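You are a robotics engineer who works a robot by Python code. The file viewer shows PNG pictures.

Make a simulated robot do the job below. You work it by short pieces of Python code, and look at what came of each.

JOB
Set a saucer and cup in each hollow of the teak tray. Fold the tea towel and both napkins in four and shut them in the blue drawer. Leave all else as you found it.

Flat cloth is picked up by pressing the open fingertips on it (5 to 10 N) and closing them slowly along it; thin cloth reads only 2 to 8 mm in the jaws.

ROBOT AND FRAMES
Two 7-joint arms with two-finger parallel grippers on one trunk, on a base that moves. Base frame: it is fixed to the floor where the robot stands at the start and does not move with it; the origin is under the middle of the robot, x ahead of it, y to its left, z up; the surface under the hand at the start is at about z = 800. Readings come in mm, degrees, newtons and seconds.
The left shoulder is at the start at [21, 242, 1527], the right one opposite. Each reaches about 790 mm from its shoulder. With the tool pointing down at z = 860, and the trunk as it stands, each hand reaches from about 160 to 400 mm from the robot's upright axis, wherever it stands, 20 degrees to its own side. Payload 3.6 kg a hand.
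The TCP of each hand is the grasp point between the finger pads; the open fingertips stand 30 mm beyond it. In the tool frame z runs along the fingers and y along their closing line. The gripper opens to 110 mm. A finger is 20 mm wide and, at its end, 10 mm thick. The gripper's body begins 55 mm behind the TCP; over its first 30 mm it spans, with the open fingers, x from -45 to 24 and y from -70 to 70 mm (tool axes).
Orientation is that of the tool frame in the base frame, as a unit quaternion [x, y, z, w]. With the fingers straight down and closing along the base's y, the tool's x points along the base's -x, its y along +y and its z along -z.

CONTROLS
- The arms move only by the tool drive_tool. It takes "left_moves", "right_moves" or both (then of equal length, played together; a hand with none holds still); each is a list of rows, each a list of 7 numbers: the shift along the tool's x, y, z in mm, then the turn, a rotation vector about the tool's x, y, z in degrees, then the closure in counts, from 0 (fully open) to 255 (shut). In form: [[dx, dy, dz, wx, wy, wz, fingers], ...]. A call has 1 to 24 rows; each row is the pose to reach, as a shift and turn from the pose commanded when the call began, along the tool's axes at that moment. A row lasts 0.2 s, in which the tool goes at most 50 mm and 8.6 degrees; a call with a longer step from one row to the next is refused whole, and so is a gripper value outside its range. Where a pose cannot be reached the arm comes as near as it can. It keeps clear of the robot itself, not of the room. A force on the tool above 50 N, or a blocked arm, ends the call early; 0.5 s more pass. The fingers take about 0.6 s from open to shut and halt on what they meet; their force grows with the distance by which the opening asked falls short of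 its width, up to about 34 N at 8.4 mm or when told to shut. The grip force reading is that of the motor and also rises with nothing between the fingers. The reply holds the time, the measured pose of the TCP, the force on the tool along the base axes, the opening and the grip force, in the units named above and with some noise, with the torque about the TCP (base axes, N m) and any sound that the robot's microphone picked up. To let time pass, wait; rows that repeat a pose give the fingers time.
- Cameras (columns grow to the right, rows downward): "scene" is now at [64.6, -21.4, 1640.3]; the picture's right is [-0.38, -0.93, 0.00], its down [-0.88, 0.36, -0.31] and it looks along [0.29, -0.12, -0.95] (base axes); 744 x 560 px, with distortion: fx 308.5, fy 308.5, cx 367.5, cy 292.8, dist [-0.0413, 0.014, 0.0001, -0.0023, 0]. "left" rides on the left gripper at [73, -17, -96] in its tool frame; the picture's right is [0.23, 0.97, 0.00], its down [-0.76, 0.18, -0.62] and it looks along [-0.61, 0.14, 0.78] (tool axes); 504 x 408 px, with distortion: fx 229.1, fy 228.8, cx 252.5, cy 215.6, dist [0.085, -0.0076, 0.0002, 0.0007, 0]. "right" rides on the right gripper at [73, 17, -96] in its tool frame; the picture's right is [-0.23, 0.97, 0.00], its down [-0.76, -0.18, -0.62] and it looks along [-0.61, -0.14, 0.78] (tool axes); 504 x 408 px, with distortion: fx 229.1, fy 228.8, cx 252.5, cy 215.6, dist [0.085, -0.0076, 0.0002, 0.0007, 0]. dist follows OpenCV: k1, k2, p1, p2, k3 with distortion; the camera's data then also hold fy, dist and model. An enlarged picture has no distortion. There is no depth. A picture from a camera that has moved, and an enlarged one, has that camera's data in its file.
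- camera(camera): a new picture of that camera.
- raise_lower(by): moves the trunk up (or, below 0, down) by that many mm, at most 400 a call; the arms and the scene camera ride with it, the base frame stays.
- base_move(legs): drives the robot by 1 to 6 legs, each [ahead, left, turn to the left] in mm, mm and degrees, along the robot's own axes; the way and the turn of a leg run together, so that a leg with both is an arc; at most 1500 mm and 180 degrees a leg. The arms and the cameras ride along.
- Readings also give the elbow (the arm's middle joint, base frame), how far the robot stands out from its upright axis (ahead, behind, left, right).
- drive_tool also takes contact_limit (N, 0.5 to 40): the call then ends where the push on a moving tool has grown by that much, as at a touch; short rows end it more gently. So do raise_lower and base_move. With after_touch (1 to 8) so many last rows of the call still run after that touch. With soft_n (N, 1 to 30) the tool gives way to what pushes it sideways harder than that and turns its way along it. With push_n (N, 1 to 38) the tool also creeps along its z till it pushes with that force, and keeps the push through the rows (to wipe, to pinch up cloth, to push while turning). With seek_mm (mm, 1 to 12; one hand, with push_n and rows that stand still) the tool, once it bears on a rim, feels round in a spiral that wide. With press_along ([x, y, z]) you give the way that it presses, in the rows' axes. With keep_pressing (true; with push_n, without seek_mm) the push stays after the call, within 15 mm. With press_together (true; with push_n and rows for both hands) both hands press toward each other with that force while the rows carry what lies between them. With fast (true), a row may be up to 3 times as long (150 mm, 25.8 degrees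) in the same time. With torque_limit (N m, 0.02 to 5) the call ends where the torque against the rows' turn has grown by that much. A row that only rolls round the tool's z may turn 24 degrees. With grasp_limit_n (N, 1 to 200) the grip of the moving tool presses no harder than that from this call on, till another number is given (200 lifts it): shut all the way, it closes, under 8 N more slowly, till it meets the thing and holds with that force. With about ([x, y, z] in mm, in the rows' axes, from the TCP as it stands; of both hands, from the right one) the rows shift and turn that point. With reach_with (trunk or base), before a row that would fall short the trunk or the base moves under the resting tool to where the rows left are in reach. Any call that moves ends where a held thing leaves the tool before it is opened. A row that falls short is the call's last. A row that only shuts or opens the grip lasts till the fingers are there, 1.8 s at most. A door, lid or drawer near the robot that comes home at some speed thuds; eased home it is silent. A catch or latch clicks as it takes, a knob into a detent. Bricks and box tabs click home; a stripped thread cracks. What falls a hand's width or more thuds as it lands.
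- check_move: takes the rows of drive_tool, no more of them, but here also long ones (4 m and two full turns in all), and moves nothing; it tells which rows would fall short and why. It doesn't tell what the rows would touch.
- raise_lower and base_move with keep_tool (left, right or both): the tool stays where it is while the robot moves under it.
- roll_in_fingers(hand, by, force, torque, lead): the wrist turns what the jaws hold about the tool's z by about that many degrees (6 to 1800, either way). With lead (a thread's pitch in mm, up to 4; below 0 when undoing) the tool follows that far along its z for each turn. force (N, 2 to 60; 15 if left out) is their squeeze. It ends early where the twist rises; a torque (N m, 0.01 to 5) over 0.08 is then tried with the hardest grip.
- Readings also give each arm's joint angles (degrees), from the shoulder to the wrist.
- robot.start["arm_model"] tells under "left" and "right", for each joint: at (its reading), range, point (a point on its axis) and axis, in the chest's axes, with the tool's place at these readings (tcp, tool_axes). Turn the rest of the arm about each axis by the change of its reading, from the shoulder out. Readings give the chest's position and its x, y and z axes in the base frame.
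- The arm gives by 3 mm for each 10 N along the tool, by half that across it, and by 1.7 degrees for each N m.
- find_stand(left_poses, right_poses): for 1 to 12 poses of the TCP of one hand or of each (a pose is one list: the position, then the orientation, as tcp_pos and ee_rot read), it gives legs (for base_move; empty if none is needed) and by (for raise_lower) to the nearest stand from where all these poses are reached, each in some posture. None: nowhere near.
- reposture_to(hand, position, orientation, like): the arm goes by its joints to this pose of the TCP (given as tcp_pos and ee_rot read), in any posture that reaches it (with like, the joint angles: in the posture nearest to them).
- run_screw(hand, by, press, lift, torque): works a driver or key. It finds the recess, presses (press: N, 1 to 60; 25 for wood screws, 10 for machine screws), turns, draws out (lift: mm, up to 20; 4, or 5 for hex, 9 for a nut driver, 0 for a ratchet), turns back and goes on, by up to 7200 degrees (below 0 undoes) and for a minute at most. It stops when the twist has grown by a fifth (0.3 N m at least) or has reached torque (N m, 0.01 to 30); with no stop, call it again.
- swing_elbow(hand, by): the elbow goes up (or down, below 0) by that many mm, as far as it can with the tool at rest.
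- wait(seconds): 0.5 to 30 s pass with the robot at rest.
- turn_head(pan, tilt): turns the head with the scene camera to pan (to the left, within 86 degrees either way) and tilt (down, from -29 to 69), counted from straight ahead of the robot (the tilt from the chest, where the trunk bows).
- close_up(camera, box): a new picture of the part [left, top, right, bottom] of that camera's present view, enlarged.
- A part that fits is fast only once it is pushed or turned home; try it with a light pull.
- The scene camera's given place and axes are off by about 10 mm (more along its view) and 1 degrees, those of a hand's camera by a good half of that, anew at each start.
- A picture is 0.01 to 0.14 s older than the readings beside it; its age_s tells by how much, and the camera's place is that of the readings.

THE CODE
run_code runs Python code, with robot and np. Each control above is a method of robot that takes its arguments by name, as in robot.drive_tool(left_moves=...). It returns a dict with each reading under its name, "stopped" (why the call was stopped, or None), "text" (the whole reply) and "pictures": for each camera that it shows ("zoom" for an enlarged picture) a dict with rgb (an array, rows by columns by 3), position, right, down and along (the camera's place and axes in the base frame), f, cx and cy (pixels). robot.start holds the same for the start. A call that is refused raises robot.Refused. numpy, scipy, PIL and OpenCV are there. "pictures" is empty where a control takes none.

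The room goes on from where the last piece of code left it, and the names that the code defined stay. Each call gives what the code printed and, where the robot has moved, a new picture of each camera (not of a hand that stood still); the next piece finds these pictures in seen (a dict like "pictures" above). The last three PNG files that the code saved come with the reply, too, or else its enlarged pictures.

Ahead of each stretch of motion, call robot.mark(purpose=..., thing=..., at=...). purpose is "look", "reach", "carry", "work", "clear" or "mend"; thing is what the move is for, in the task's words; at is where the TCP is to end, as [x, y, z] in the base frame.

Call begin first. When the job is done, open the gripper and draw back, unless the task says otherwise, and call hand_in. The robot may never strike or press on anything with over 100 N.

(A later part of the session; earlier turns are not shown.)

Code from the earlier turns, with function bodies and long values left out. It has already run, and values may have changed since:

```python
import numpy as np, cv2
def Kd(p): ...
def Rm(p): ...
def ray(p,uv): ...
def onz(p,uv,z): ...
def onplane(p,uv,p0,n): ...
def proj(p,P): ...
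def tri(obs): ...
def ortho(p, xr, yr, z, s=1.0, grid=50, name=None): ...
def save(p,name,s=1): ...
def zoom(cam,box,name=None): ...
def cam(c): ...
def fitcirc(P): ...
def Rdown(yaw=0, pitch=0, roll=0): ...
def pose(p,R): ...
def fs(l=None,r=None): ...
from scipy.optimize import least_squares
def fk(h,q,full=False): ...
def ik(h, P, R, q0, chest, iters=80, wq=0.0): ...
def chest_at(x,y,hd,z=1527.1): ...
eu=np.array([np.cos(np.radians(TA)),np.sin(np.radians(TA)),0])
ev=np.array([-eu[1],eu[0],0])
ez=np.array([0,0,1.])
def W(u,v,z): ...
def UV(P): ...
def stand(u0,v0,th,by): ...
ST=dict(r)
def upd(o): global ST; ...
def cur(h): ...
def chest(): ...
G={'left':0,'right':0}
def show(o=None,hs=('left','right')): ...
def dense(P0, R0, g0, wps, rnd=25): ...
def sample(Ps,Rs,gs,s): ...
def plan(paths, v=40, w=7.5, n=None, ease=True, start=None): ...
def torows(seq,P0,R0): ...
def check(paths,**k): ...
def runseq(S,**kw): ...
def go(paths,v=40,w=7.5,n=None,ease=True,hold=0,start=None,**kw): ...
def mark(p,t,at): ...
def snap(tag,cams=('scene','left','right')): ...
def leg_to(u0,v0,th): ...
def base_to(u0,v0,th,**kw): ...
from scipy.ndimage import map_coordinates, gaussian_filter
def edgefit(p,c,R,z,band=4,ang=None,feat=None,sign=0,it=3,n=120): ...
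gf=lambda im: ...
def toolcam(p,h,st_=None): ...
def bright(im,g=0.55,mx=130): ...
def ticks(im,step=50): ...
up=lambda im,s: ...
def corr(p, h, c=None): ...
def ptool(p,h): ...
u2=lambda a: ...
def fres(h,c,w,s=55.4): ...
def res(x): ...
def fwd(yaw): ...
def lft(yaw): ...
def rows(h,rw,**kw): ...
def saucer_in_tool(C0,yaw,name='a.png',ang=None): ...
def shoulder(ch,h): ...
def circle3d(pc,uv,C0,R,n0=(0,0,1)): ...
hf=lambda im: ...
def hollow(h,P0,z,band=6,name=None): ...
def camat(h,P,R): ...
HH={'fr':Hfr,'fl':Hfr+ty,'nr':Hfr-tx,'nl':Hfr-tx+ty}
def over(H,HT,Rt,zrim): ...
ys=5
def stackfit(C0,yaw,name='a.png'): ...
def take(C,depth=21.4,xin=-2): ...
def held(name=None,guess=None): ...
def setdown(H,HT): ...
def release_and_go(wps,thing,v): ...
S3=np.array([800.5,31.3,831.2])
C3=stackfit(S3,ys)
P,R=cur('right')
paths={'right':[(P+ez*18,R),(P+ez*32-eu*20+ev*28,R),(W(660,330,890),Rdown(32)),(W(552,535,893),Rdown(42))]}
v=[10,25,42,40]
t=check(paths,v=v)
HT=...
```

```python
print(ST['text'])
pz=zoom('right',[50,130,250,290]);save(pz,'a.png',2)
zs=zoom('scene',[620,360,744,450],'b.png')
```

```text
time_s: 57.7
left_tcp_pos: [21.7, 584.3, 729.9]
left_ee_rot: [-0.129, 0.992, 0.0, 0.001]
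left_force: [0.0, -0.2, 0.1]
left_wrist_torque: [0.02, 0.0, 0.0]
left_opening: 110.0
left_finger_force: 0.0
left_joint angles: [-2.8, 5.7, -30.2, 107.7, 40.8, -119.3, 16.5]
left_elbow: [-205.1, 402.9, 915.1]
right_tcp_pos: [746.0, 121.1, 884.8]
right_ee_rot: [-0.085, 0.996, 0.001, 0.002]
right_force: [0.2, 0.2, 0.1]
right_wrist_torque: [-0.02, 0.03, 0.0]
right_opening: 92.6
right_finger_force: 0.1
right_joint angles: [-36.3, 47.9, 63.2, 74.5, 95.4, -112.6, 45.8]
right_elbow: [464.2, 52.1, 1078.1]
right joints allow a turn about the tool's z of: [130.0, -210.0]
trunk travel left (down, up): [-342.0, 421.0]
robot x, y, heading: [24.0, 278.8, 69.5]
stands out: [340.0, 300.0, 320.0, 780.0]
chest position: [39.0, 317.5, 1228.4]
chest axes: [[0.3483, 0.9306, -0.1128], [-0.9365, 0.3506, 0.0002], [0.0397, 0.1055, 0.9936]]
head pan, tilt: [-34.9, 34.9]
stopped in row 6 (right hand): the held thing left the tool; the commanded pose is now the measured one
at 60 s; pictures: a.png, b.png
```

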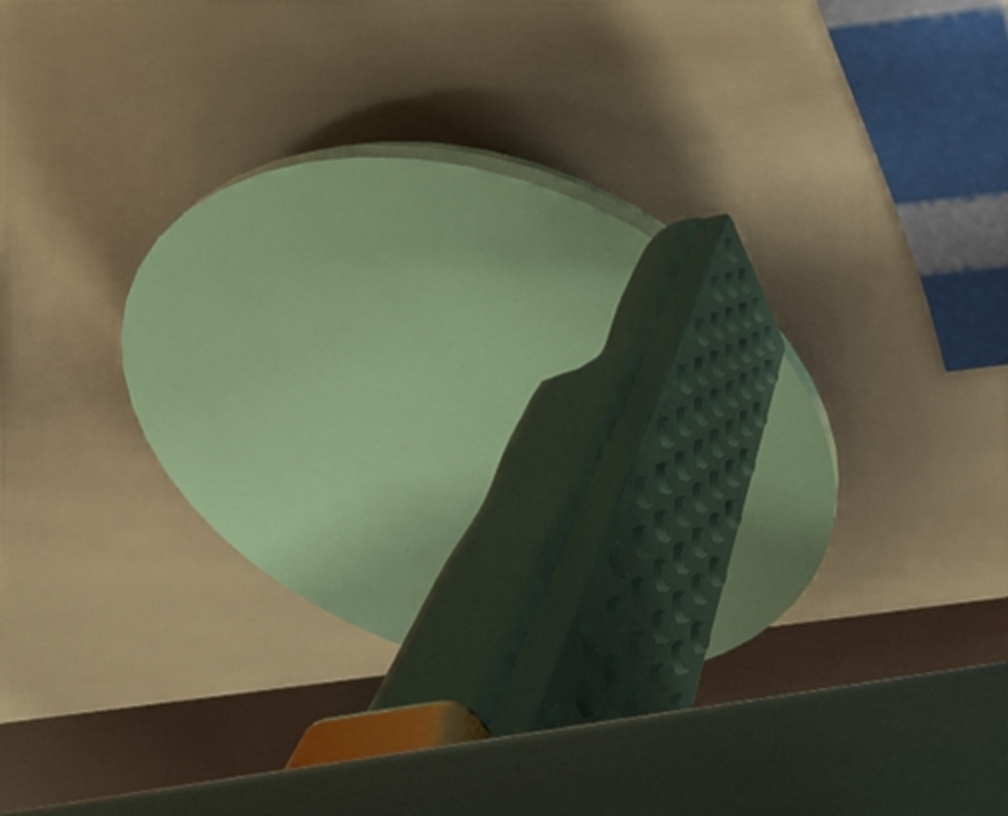

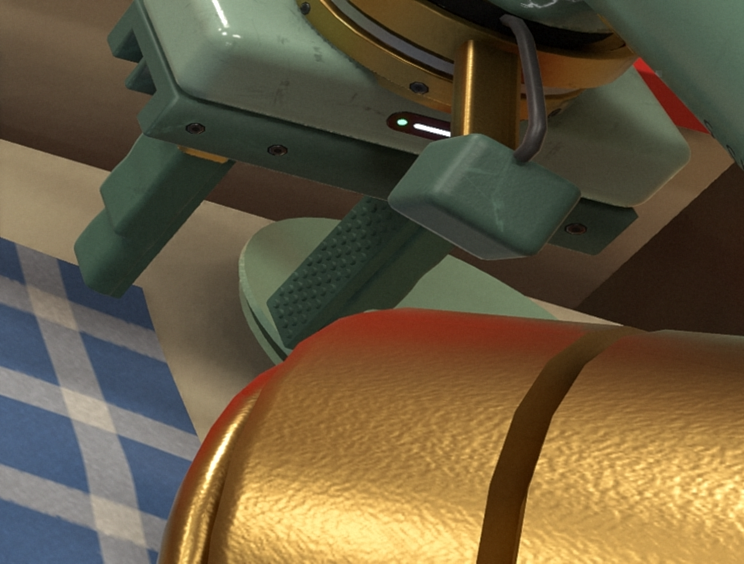

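```python
pc=corr(pz,'right')
pts=u2([(123,340),(160,240),(250,180),(380,157),(520,178),(650,235),(800,385),(833,480),(820,575),(770,630),(710,658),(400,645),(300,595),(200,505),(140,410)])
def refine3d(pc,C,n,R,band=2.5,ang=np.arange(0,360,3),feat=gf,sign=-1,okf=None):
    f=gaussian_filter(feat(pc['rgb'].astype(float)),0.7)
    for it in range(2):
        a=np.cross(n,[0,1,0]);a/=np.linalg.norm(a);a=-a if a[0]<0 else a;b=np.cross(n,a);E=[]
        for t in np.radians(ang):
            rs=R+np.linspace(-band,band,61);uv=proj(pc,C+np.outer(rs,np.cos(t)*a+np.sin(t)*b))
            if np.isnan(uv).any() or uv.min()<1 or uv[:,0].max()>f.shape[1]-2 or uv[:,1].max()>f.shape[0]-2: continue
            if okf and not okf(uv[30]): continue
            g=np.gradient(map_coordinates(f,[uv[:,1],uv[:,0]],order=3,prefilter=False))*sign
            E.append(uv[np.argmax(g[2:-2])+2])
        E=np.array(E);v=ray(pc,E);o=np.array(pc['position'])
        def ff(x):
            nn=np.array([x[3],x[4],1.]);nn/=np.linalg.norm(nn)
            P=o+v*(((x[:3]-o)@nn)/(v@nn))[:,None];return np.linalg.norm(P-x[:3],axis=1)-R
        s=least_squares(ff,np.r_[C,n[0]/n[2],n[1]/n[2]],loss='cauchy',f_scale=0.15);C=s.x[:3];n=np.r_[s.x[3:],1];n/=np.linalg.norm(n);band*=0.6
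    return C,n,np.median(np.abs(s.fun)),E
Cx,nx,s=circle3d(pc,pts,np.array([800,25,833.]),55.08);print(Cx,nx*100,s,np.degrees(np.arccos(nx[2])))
poly=np.array([(640,200),(745,200),(800,350),(700,720),(360,720),(530,370)],np.float32)/2
Cx,nx,s,E=refine3d(pc,Cx,nx,55.08,okf=lambda q:cv2.pointPolygonTest(poly,(float(q[0]),float(q[1])),True)<-4)
print(Cx,nx*100,s,np.degrees(np.arccos(nx[2])))
im=up(pc['rgb'],2)
tt=np.radians(np.arange(0,360,3))
for q_ in proj(pc,np.c_[800.5+55.08*np.cos(tt),31.2+55.08*np.sin(tt),np.full(len(tt),819.2)]): cv2.circle(im,(int(q_[0]*2),int(q_[1]*2)),1,(0,0,255),-1)
for q_ in E: cv2.circle(im,(int(q_[0]*2),int(q_[1]*2)),1,(255,0,0),-1)
save(im,'a.png')
```

```text
[796.1  39.  831.3] [ 1.7 -3.8 99.9] 0.3723934769657202 2.413203462212807
[795.7  39.  831.4] [ 3.1 -2.5 99.9] 0.046618595227268855 2.2690978601226
at 60 s; pictures: a.png
```

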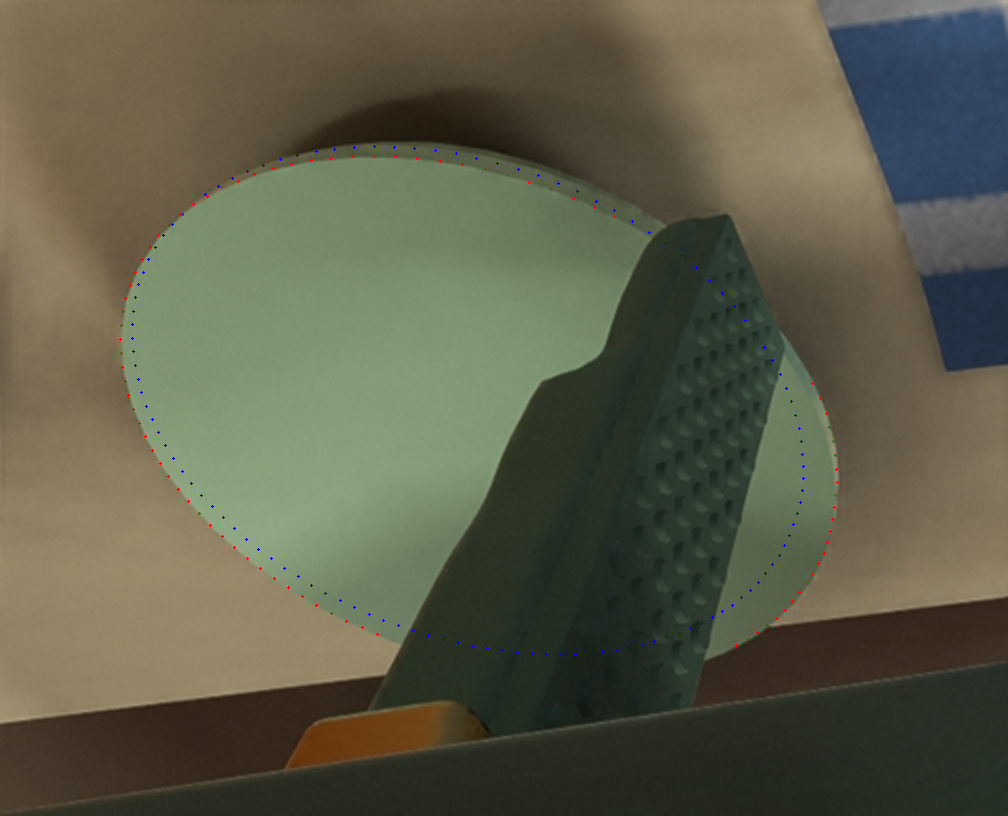

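```python
G['right']=40
mark('mend','saucer',Cx-fwd(5)*42+ez*50)
o=base_to(65,215,62)
P,R=cur('right')
paths={'right':[(Cx-fwd(8)*42+ez*50,Rdown(8),0)]}
t=check(paths,v=20)
o=go(paths,v=20)
pz=zoom('right',[100,70,420,290]);pc=corr(pz,'right')
Cx,nx,s,E=refine3d(pc,Cx,nx,55.08,band=4,ang=np.arange(50,310,3));print(Cx,nx*100,s)
im=up(pc['rgb'],2)
for q_ in E: cv2.circle(im,(int(q_[0]*2),int(q_[1]*2)),1,(255,0,0),-1)
save(im,'a.png')
```

```text
t 62.0 stopped None base [36.7, 224.2, 69.9] chestz 1228.7 out [340.0, 300.0, 320.0, 780.0]
  left [ 33.2 526.9 730. ] uv [101.7 518.1 730. ] yaw 14.8 zax [   0.    0. -100.] F [0.1, -0.4, 0.1] T [0.05, 0.02, 0.0] open 110.0 gf 0.0 
     q [-2.8, 5.7, -30.2, 107.7, 40.8, -119.3, 16.5] elb uv [-146.2  367.4  914.9]
  right [757.6  63.4 884.8] uv [759.4 -36.  884.8] yaw 9.6 zax [   0.    0. -100.] F [0.0, 0.1, -0.4] T [-0.02, 0.0, 0.0] open 7.8 gf 0.5 
     q [-36.4, 47.9, 63.3, 74.5, 95.5, -112.5, 45.7] elb uv [ 470.2  -68.1 1078.9]
base uv [ 65.6 217.5   0. ] th 62.400000000000006
2 rows: every row is in reach
t 62.9 stopped None base [36.7, 224.4, 69.9] chestz 1228.6 out [340.0, 300.0, 320.0, 790.0]
  right [753.9  33.2 881.7] uv [751.8 -65.5 881.7] yaw 8.0 zax [  -1.    0. -100.] F [-0.2, 0.0, -0.3] T [0.0, -0.02, -0.01] open 110.0 gf 0.1 
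     q [-38.0, 46.6, 66.3, 71.8, 95.1, -112.2, 42.5] elb uv [ 462.4  -73.1 1079.1]
  >> right joints allow a turn about the tool's z of: [130.0, -210.0]
[795.2  39.  831.7] [ 3.3 -2.4 99.9] 0.06814130201752988
at 63 s; pictures: scene, right, left, a.png
```

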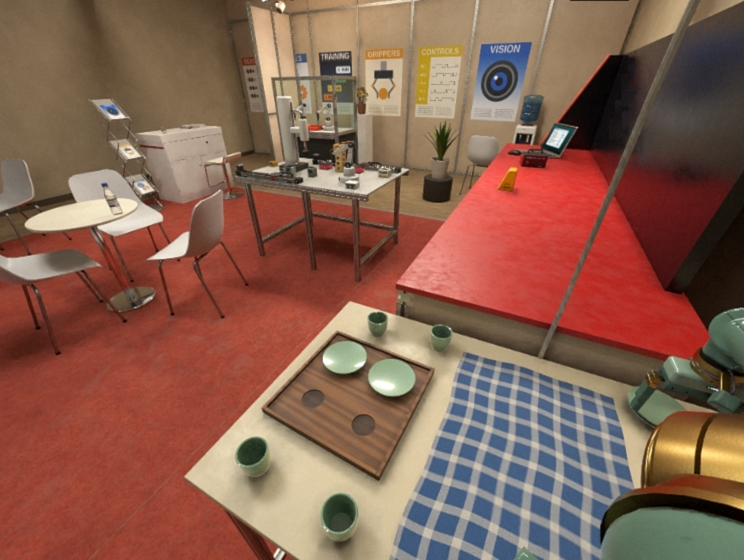

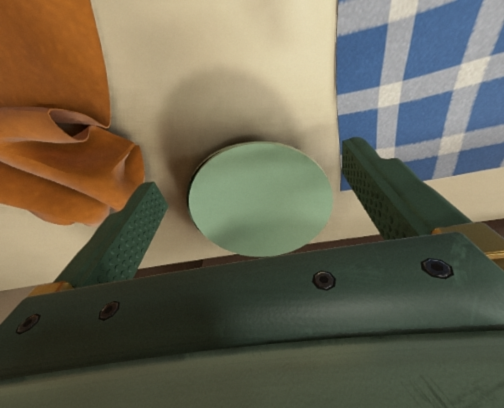

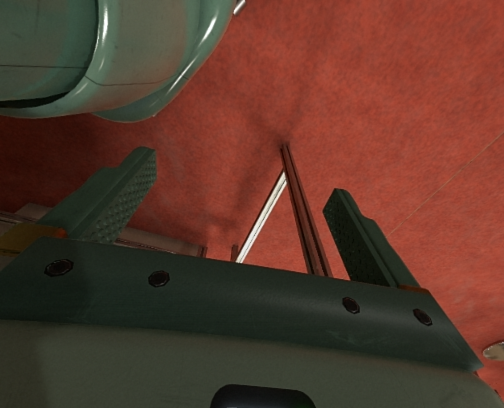

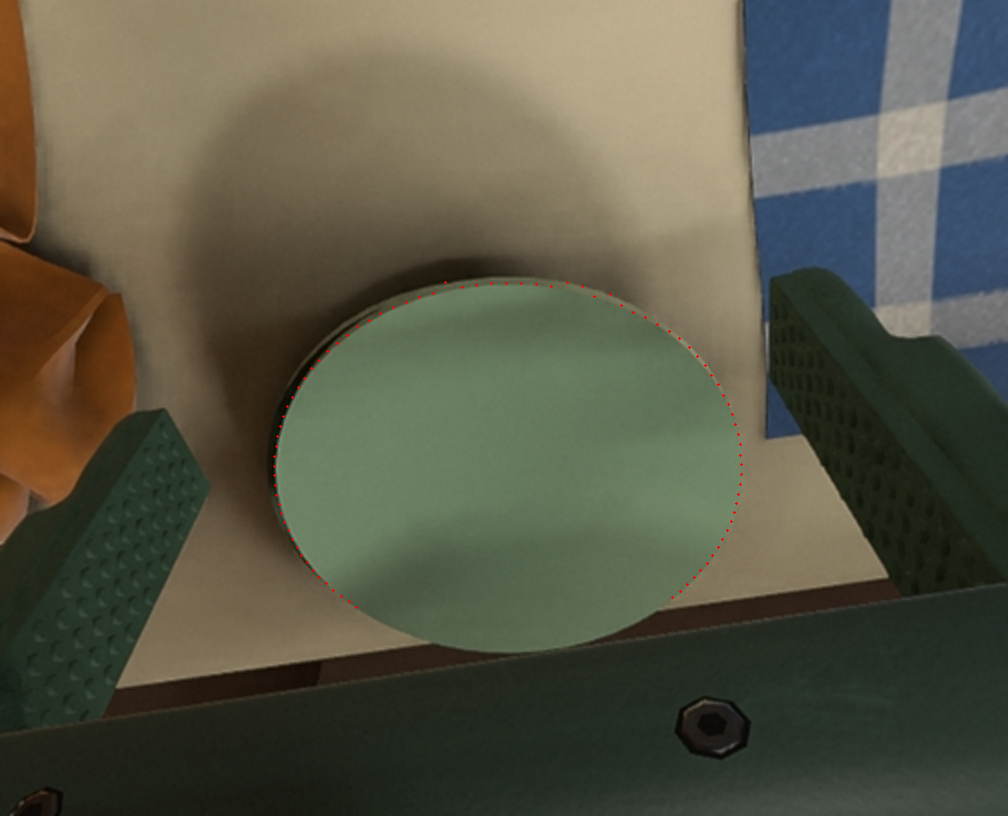

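```python
def take2(C,n,depth,xin=-2):
    P,R=cur('right');yaw=np.degrees(np.arctan2(-R[0,1],R[1,1]));t=R.T@(C-P)
    dx=t[0]-xin;dy=t[1]+0.5;dz=t[2]-depth;x1=t[0]+30
    rw=[[x1*0.3,dy*.6,dz*0.45],[x1*0.6,dy,dz*0.85],[x1,dy,dz],[x1-9,dy,dz],[x1-16,dy,dz],[x1-22,dy,dz],[(x1-22+dx)/2,dy,dz],[dx,dy,dz]]
    o=rows('right',[r_+[0,0,0,0] for r_ in rw])
    return held('a.png',np.array([xin,-0.5,depth]))
mark('mend','saucer',Cx+ez*21)
HT=take2(Cx,nx,21.0)
```

```text
t 64.7 stopped None base [36.7, 224.3, 69.9] chestz 1228.7 out [340.0, 300.0, 320.0, 830.0]
  right [793.8  39.4 853. ] uv [792.2 -64.5 853. ] yaw 8.0 zax [  -1.    0. -100.] F [-0.2, -0.4, 0.3] T [0.01, -0.01, -0.01] open 110.0 gf 0.1 
     q [-27.1, 54.3, 57.4, 52.6, 88.9, -103.6, 31.5] elb uv [ 507.3  -38.8 1083. ]
  >> right joints allow a turn about the tool's z of: [140.0, -200.0]
held at [-2.5 -0.7 21.8] centre [796.3  39.1 831.2] tilt fwd-down 0.8 left-down -1.6 res 0.10
at 65 s; pictures: scene, right, a.png
```

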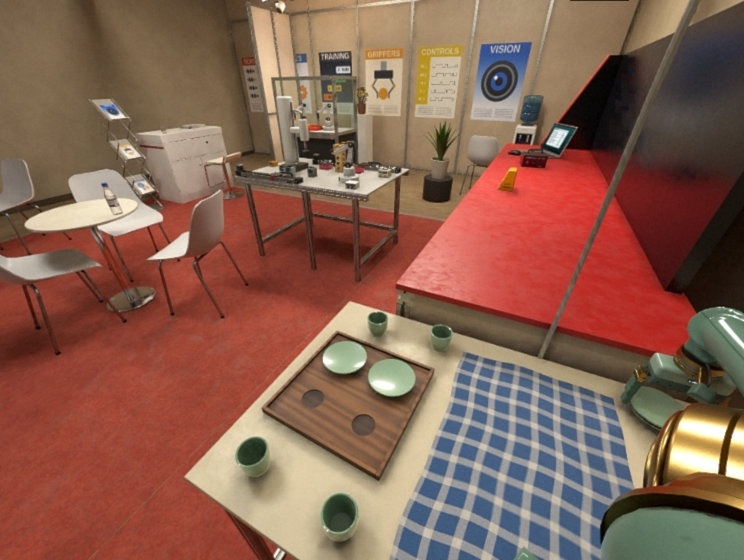

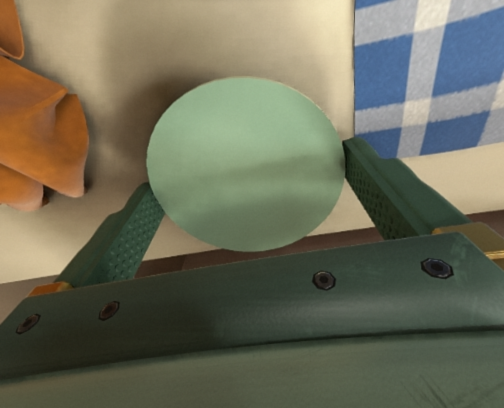

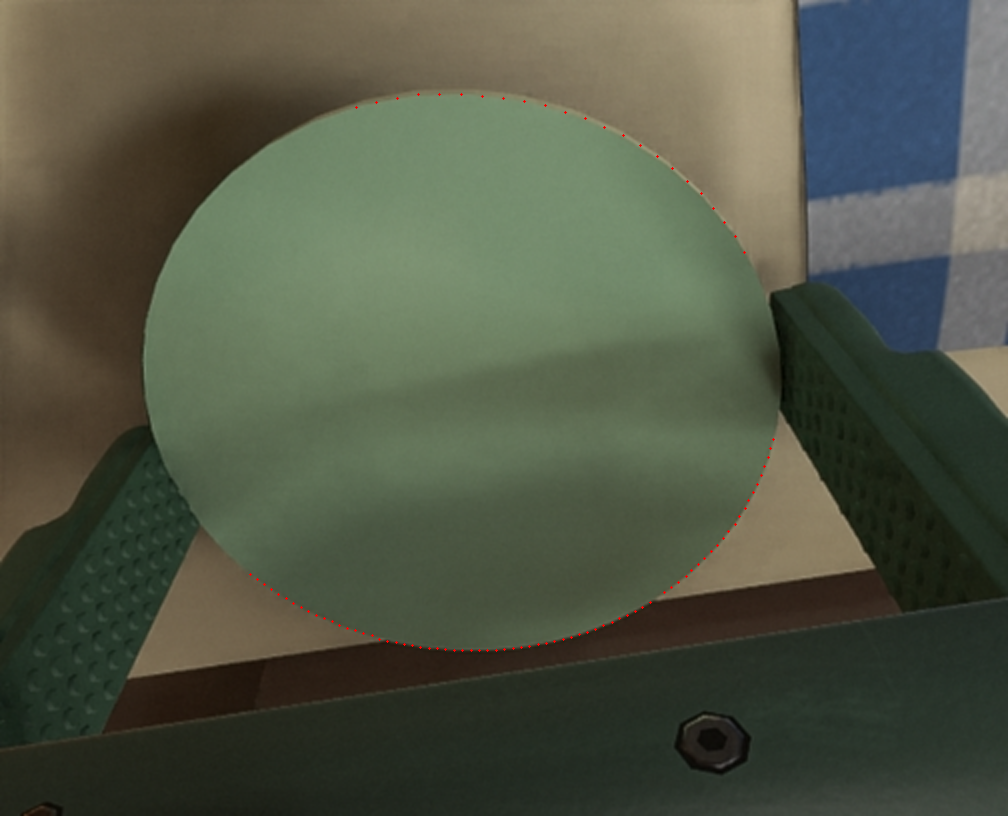

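```python
o=rows('right',[[0,0,1.5,0,0,0,0],[0,0,1.5,0,0,0,255]],grasp_limit_n=24)
HT=held(None,np.array([-2.5,-0.6,20]))
P,R=cur('right');mark('carry','saucer',P+ez*14)
o=rows('right',[[0,0,-3,0,0,0,255],[0,0,-8,0,0,0,255],[0,0,-14,0,0,0,255]])
HT=held('a.png',HT)
```

```text
t 65.9 stopped None base [36.7, 224.4, 69.9] chestz 1228.7 out [340.0, 300.0, 320.0, 830.0]
  right [793.7  39.2 851.7] uv [792.  -64.7 851.7] yaw 8.0 zax [  -1.    0. -100.] F [0.7, 0.2, 0.9] T [0.01, 0.0, 0.0] open 108.4 gf 20.3 
     q [-26.9, 54.2, 57.2, 52.3, 88.7, -103.2, 31.1] elb uv [ 507.6  -37.5 1082. ]
  >> right joints allow a turn about the tool's z of: [140.0, -200.0]
held at [-2.3 -0.3 20.4] centre [795.9  39.3 831.3] tilt fwd-down 0.7 left-down -1.7 res 0.11
t 66.9 stopped None base [36.7, 224.4, 69.9] chestz 1228.7 out [340.0, 300.0, 320.0, 830.0]
  right [794.1  39.1 865.5] uv [792.4 -64.9 865.5] yaw 8.0 zax [  -1.    0. -100.] F [0.1, -0.3, -1.1] T [0.04, 0.02, 0.0] open 108.4 gf 20.4 
     q [-28.7, 54.5, 59.3, 54.4, 90.3, -105.8, 33.2] elb uv [ 505.7  -42.4 1087.1]
  >> right joints allow a turn about the tool's z of: [140.0, -200.0]
held at [-2.2 -0.4 20.1] centre [796.2  39.1 845.4] tilt fwd-down 0.9 left-down -1.8 res 0.08
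at 67 s; pictures: scene, right, a.png
```

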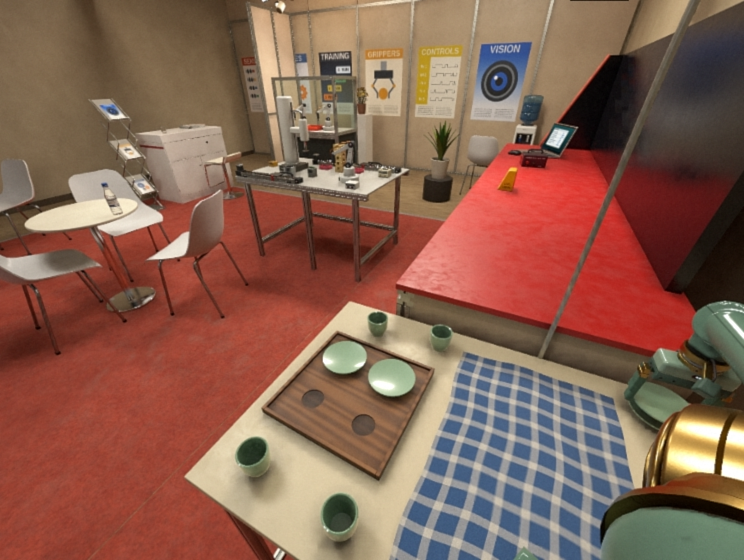

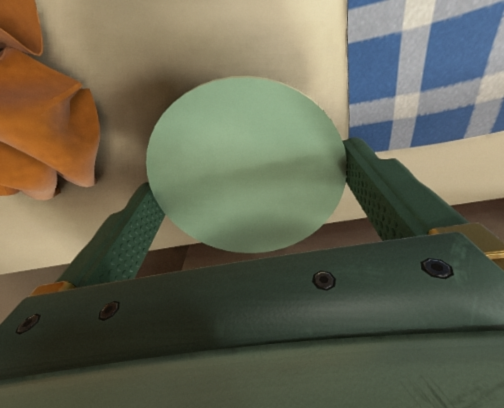

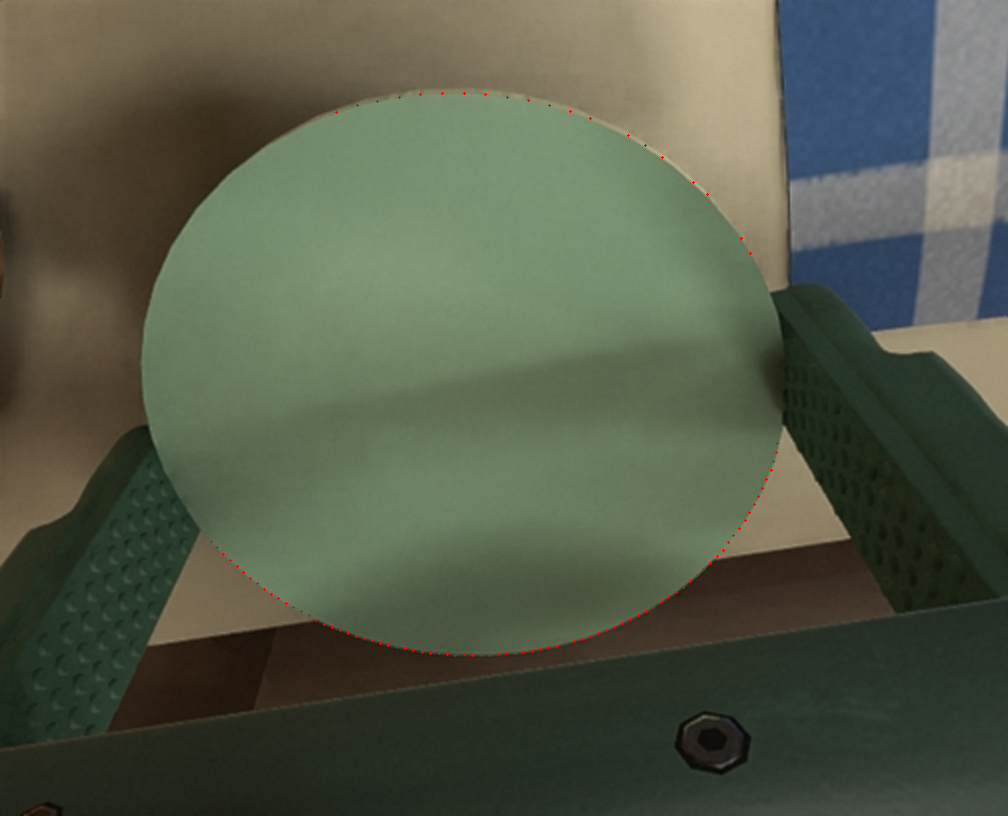

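```python
P,R=cur('right')
paths={'right':[(P+ez*8-eu*12+ev*25,R),(W(650,300,874),Rdown(30)),(W(550,528,880),Rdown(42))]};v=[18,34,34]
t=check(paths,v=v)
if 'every row' in t:
    mark('carry','saucer',HH['nl']+ez*35)
    o=go(paths,v=v);HT=held(None,HT)
    if not o['stopped']:
        ha=hollow('right',HH['nr'],810.5,band=4,name='a.png');hb=hollow('right',HH['nl'],810.5,band=4,name='b.png');print(HH)
```

```text
21 rows: every row is in reach
t 71.6 stopped None base [36.7, 224.3, 69.9] chestz 1228.1 out [560.0, 300.0, 320.0, 470.0]
  right [476.5 596.3 877.2] uv [550.3 529.  877.2] yaw 41.8 zax [   1.   -1. -100.] F [0.1, 0.1, -0.8] T [-0.01, 0.02, -0.01] open 108.4 gf 20.8 
     q [42.3, 31.1, -32.3, 87.8, 91.2, -131.9, 102.6] elb uv [ 522.7  245.9 1017.9]
  >> right joints allow a turn about the tool's z of: [70.0, -270.0]
held at [-2.  -0.5 18.9] centre [478.5 597.2 858.3] tilt fwd-down -3.1 left-down 1.2 res 0.77
hollow [433.4 553.3] [501.9 492.  810.5] R 24.05 s 0.35 45
hollow [425.3 683.8] [510.9 622.5 810.5] R 24.49 s 0.32 57
{'fr': array([564.6, 561.5, 811. ]), 'fl': array([555.8, 692. , 811. ]), 'nr': array([434.1, 552.7, 811. ]), 'nl': array([425.3, 683.2, 811. ])}
at 72 s; pictures: scene, right, a.png, b.png
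```

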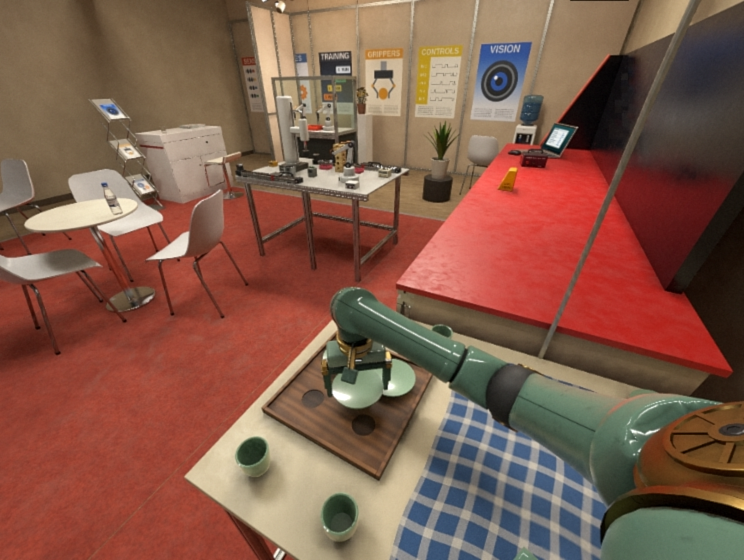

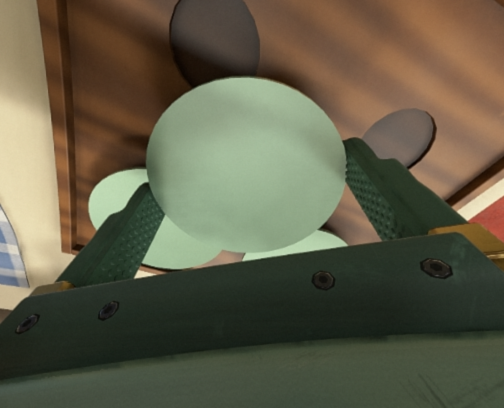

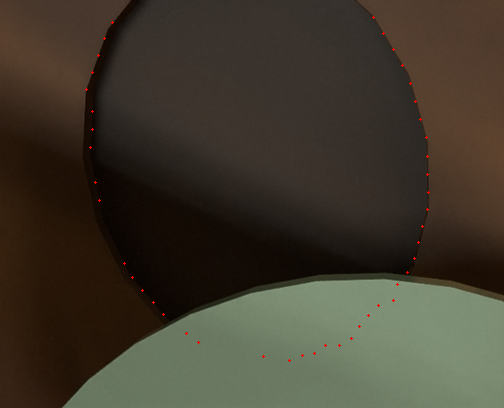

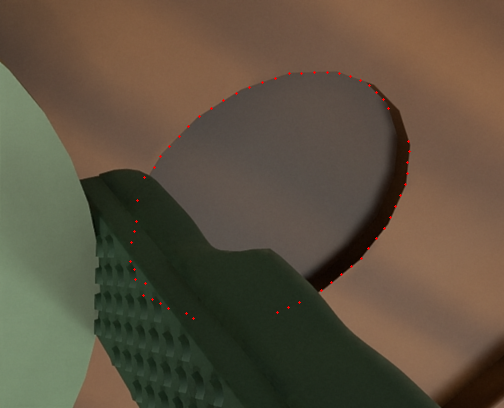

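```python
for z in (809,810.5,812):
    print(z,fitcirc(onz(hb[2],[(154,168),(180,136),(237,94),(290,75),(330,72),(374,84),(400,111),(409,150),(405,192),(390,226),(360,260),(322,290)],z)),
     fitcirc(onz(ha[2],[(130,2),(108,30),(86,90),(83,155),(97,225),(130,285),(160,320),(409,270),(429,208),(427,140),(408,72),(375,16)],z)))
HT=np.array([-2.2,-0.4,20.1])
HH['nl']=np.array([425.4,683.7,811]);HH['nr']=np.array([433.8,553.0,811])
Rt=Rdown(50);Pt=over(HH['nl']+[0.3,-0.3,0],HT,Rt,839)
paths={'right':[(Pt+ez*18-(Pt-cur('right')[0])*[0.12,0.12,0],Rt),(Pt,)]}
t=check(paths,v=[25,14])
o=go(paths,v=[25,14])
HT2=held('a.png',HT)
h8=hollow('right',HH['nr'],810.5,band=3,name='b.png')
```

```text
809 (array([425.3, 685.4]), np.float64(24.883558668290725), np.float64(0.4352077545223523)) (array([434.2, 553.4]), np.float64(24.861124083996515), np.float64(0.3291853636941404))
810.5 (array([425.2, 684.3]), np.float64(24.65122216701169), np.float64(0.43114424221601055)) (array([434. , 553.5]), np.float64(24.62899705326192), np.float64(0.32611177694758453))
812 (array([425. , 683.2]), np.float64(24.418885665728983), np.float64(0.4270807299062298)) (array([433.8, 553.6]), np.float64(24.396870022548747), np.float64(0.32303819022664015))
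7 rows: every row is in reach
t 74.1 stopped None base [36.7, 224.4, 69.9] chestz 1228.1 out [620.0, 300.0, 320.0, 390.0]
  right [423.4 680.7 860. ] uv [508.6 619.6 860. ] yaw 50.2 zax [  -0.    0. -100.] F [0.1, -0.2, -0.9] T [0.02, 0.01, 0.0] open 108.4 gf 20.3 
     q [52.6, 16.0, -37.5, 66.0, 78.7, -121.5, 86.4] elb uv [ 478.2  331.4 1031.9]
  >> right joints allow a turn about the tool's z of: [130.0, -260.0]
held at [-1.9 -0.1 19.5] centre [424.7 682.2 840.5] tilt fwd-down 1.0 left-down -2.0 res 0.10
hollow [433.2 555. ] [501.9 493.7 810.5] R 23.96 s 0.06 12
at 74 s; pictures: scene, right, a.png, b.png
```

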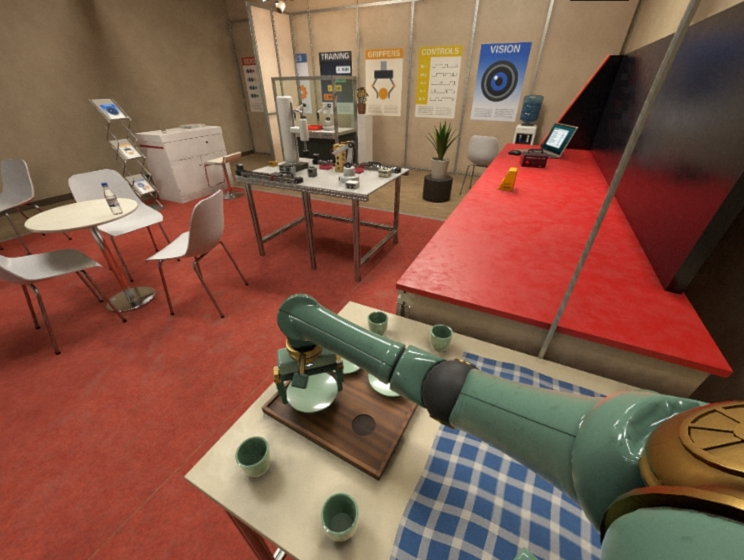

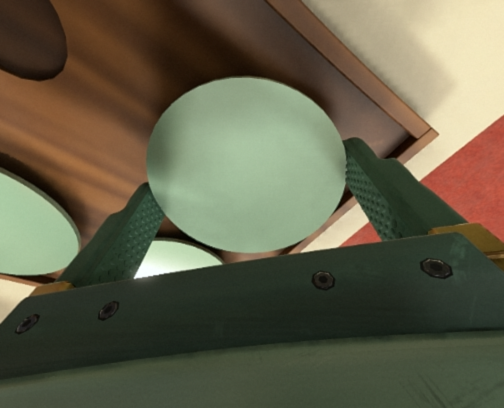

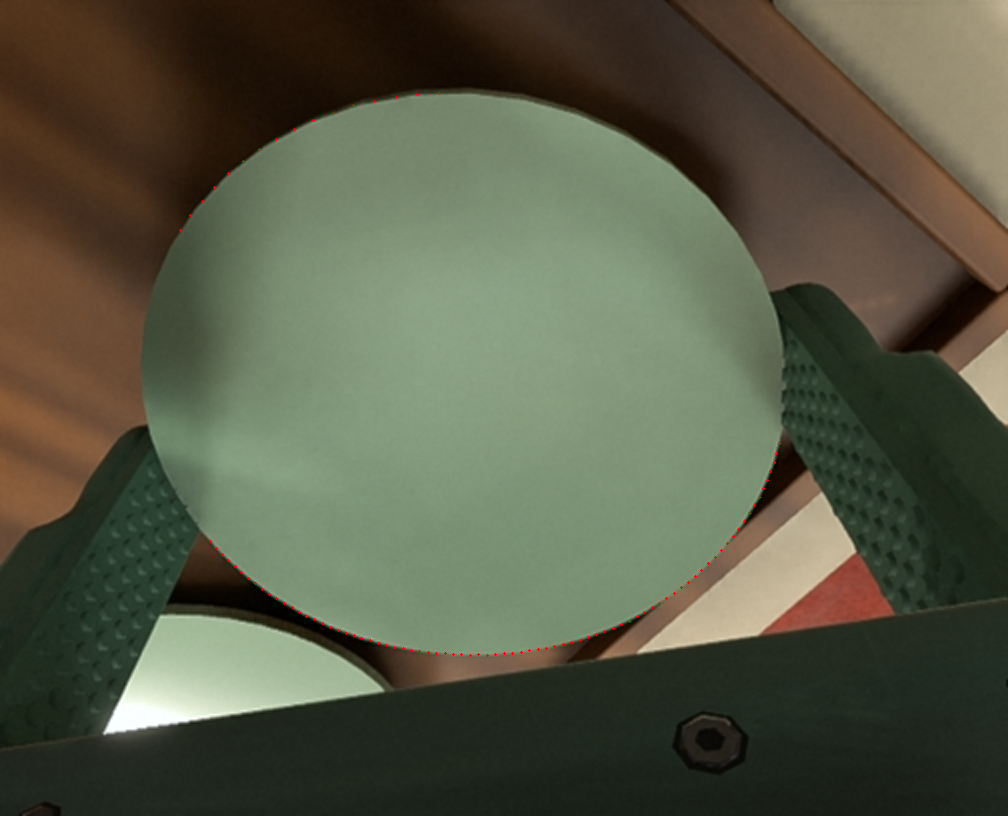

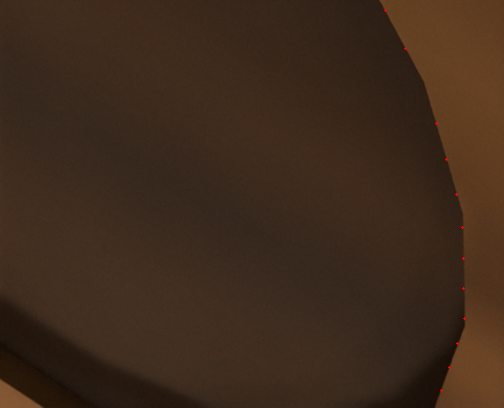

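```python
HT=setdown(np.array([425.9,684.0]),np.array([-2.0,-0.2,19.8]))
```

```text
t 76.2 stopped stopped in row 8 (right hand): the force on the tool changed by as much as was asked; the commanded pose now lies on the row's line, as far along as the tool got base [36.7, 224.3, 69.9] chestz 1228.1 out [620.0, 300.0, 320.0, 380.0]
  right [424.2 683.3 844.6] uv [509.8 622.1 844.6] yaw 50.2 zax [  -1.    0. -100.] F [-0.3, -0.2, -1.2] T [0.03, -0.03, 0.0] open 108.4 gf 19.8 
     q [52.6, 15.0, -38.0, 62.5, 75.8, -117.3, 82.9] elb uv [ 474.5  333.9 1031. ]
  >> right joints allow a turn about the tool's z of: [90.0, -250.0] | stopped in row 8 (right hand): the force on the tool changed by as much as was asked; the commanded pose now lies on the row's line, as far along as the tool got
held at [-2.2 -0.3 19.4] centre [425.7 684.9 825.2] tilt fwd-down 1.2 left-down -2.2 res 0.08
at 76 s; pictures: scene, right, a.png
```

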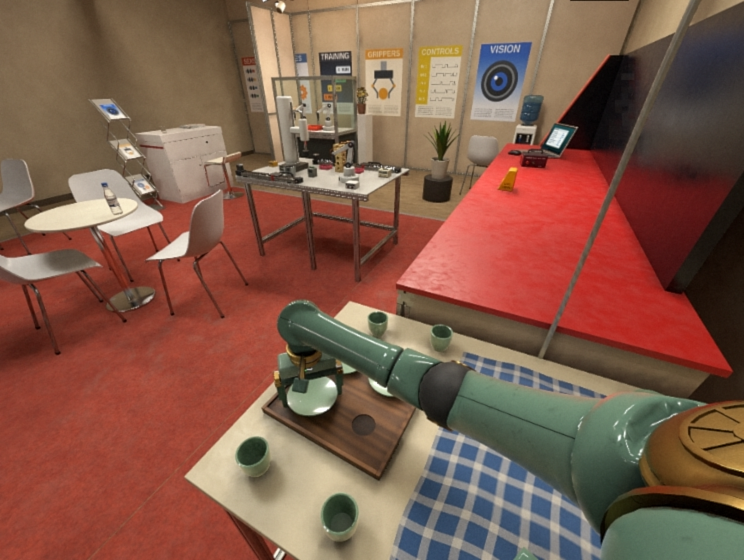

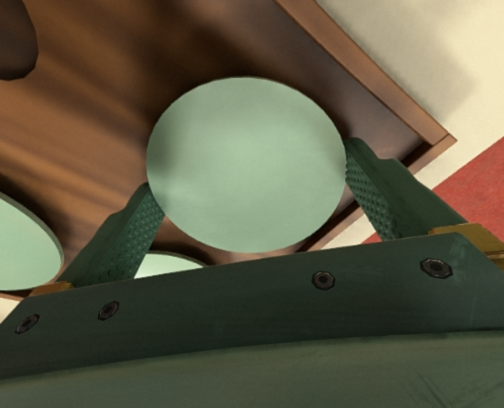

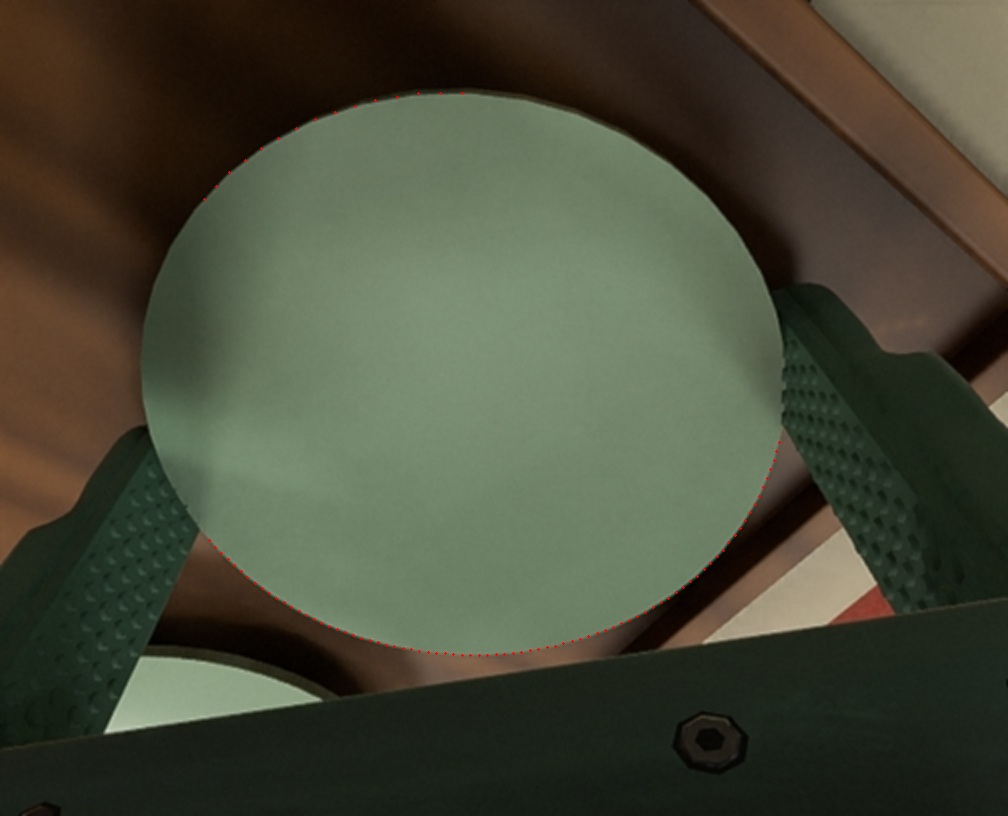

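```python
S4=np.array([800.5,31.3,819.2]);ys=8
o=release_and_go([(W(540,520,885),Rdown(45)),(W(650,290,880),Rdown(30)),(S4-fwd(ys)*42+ez*52,Rdown(ys))],'saucer',[35,45,45])
C4=stackfit(S4,ys)
zs=zoom('scene',[245,305,455,485],'b.png')
```

```text
23 rows: every row is in reach
t 76.5 stopped None base [36.7, 224.4, 69.9] chestz 1228.1 out [620.0, 300.0, 320.0, 380.0]
  right [423.9 682.4 844.4] uv [509.3 621.2 844.4] yaw 50.2 zax [  -1.    0. -100.] F [-0.3, 0.0, -0.3] T [0.03, -0.01, 0.0] open 110.0 gf 0.0 
     q [52.4, 15.2, -38.0, 62.9, 75.8, -117.4, 83.0] elb uv [ 474.3  332.8 1030. ]
  >> right joints allow a turn about the tool's z of: [90.0, -250.0]
t 81.8 stopped None base [36.7, 224.3, 69.9] chestz 1229.1 out [340.0, 300.0, 320.0, 800.0]
  right [758.8  25.5 870.7] uv [755.6 -73.8 870.7] yaw 8.0 zax [   0.    0. -100.] F [-0.1, -0.2, -0.3] T [0.02, -0.02, -0.01] open 110.0 gf 0.1 
     q [-36.5, 46.9, 65.3, 68.1, 92.5, -109.2, 38.6] elb uv [ 466.2  -69.4 1077.2]
  >> right joints allow a turn about the tool's z of: [130.0, -210.0]
rim [801.1  32.6 818.7] 0.07 in tool [-42.7   1.   52.2]
at 82 s; pictures: scene, right, a.png, b.png
```

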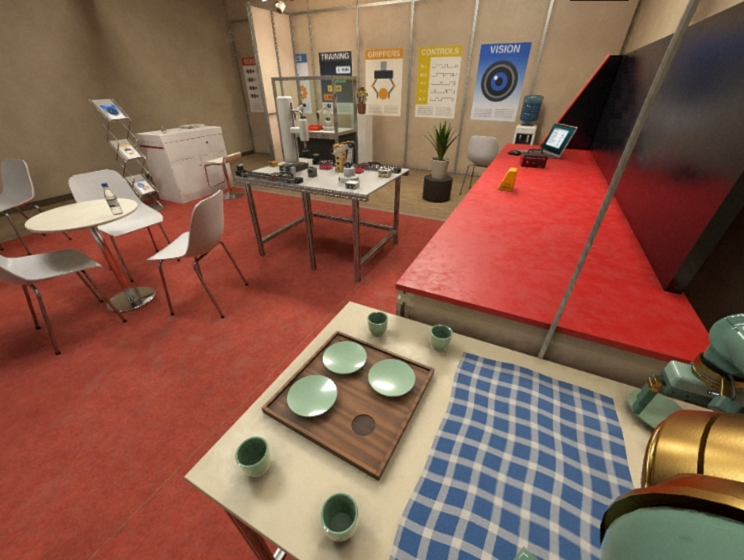

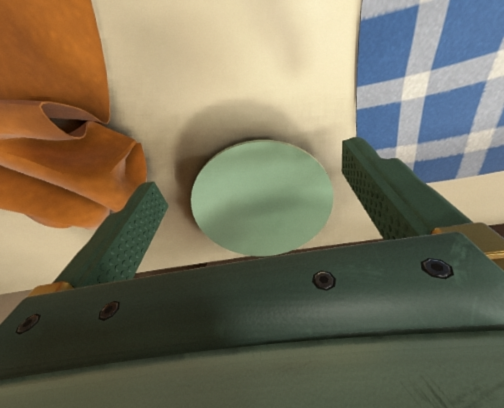

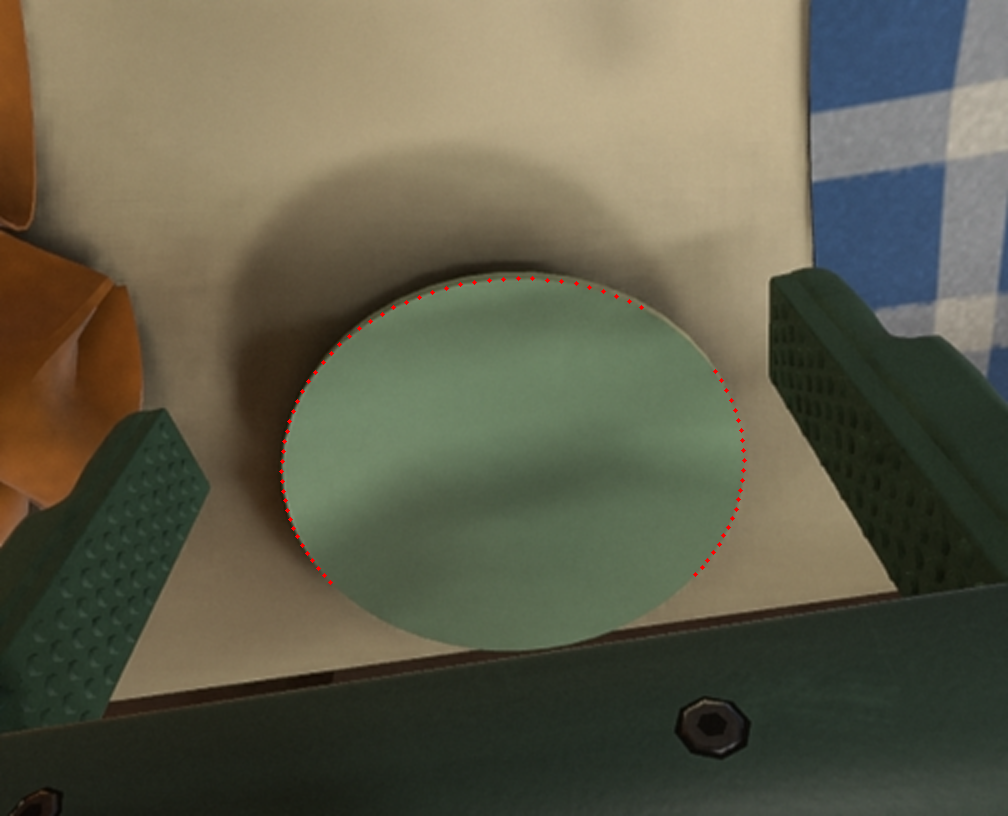

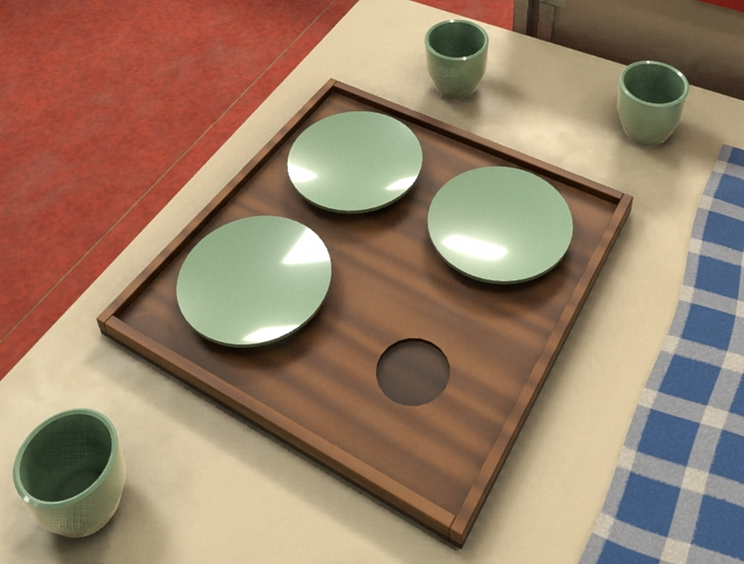

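```python
mark('reach','saucer',C4+ez*20)
HT=take2(C4,None,20.3)
if abs(HT[0]+2)<4 and abs(HT[2]-20.3)<2:
    o=rows('right',[[0,0,0,0,0,0,255]],grasp_limit_n=24)
    P,R=cur('right');mark('carry','saucer',HH['nr']+ez*35)
    o=rows('right',[[0,0,-3,0,0,0,255],[0,0,-8,0,0,0,255],[0,0,-14,0,0,0,255]])
    HT=held('a.png',HT)
```

```text
t 83.8 stopped None base [36.7, 224.3, 69.9] chestz 1229.1 out [340.0, 300.0, 320.0, 840.0]
  right [799.   33.5 838.5] uv [796.5 -71.1 838.5] yaw 8.0 zax [   0.    0. -100.] F [-0.3, -0.2, 0.2] T [0.09, 0.0, 0.0] open 110.0 gf 0.1 
     q [-23.6, 55.2, 55.1, 46.6, 86.1, -99.4, 26.3] elb uv [ 514.7  -29.4 1081.2]
  >> right joints allow a turn about the tool's z of: [150.0, -190.0]
held at [-4.4 -0.6 19.7] centre [803.5  33.5 818.8] tilt fwd-down -0.0 left-down -0.1 res 0.08
t 84.4 stopped None base [36.7, 224.3, 69.9] chestz 1229.1 out [340.0, 300.0, 320.0, 840.0]
  right [799.2  33.5 838.4] uv [796.7 -71.1 838.4] yaw 8.0 zax [   0.    0. -100.] F [-0.4, -0.7, 0.7] T [0.0, 0.0, -0.02] open 109.2 gf 21.2 
     q [-23.5, 55.2, 54.9, 46.4, 86.0, -99.3, 26.3] elb uv [ 514.6  -28.4 1081.8]
  >> right joints allow a turn about the tool's z of: [150.0, -190.0]
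t 85.4 stopped None base [36.7, 224.4, 69.9] chestz 1229.0 out [340.0, 300.0, 320.0, 840.0]
  right [799.2  33.  852.1] uv [796.7 -71.6 852.1] yaw 7.9 zax [   0.    0. -100.] F [0.0, -0.1, -0.9] T [0.02, 0.01, 0.01] open 109.2 gf 21.7 
     q [-25.7, 55.2, 57.3, 49.1, 87.6, -102.1, 28.5] elb uv [ 512.  -34. 1085.]
  >> right joints allow a turn about the tool's z of: [140.0, -200.0]
held at [-4.3 -0.5 19.5] centre [803.6  33.1 832.6] tilt fwd-down -0.0 left-down -0.2 res 0.08
at 85 s; pictures: scene, right, a.png
```

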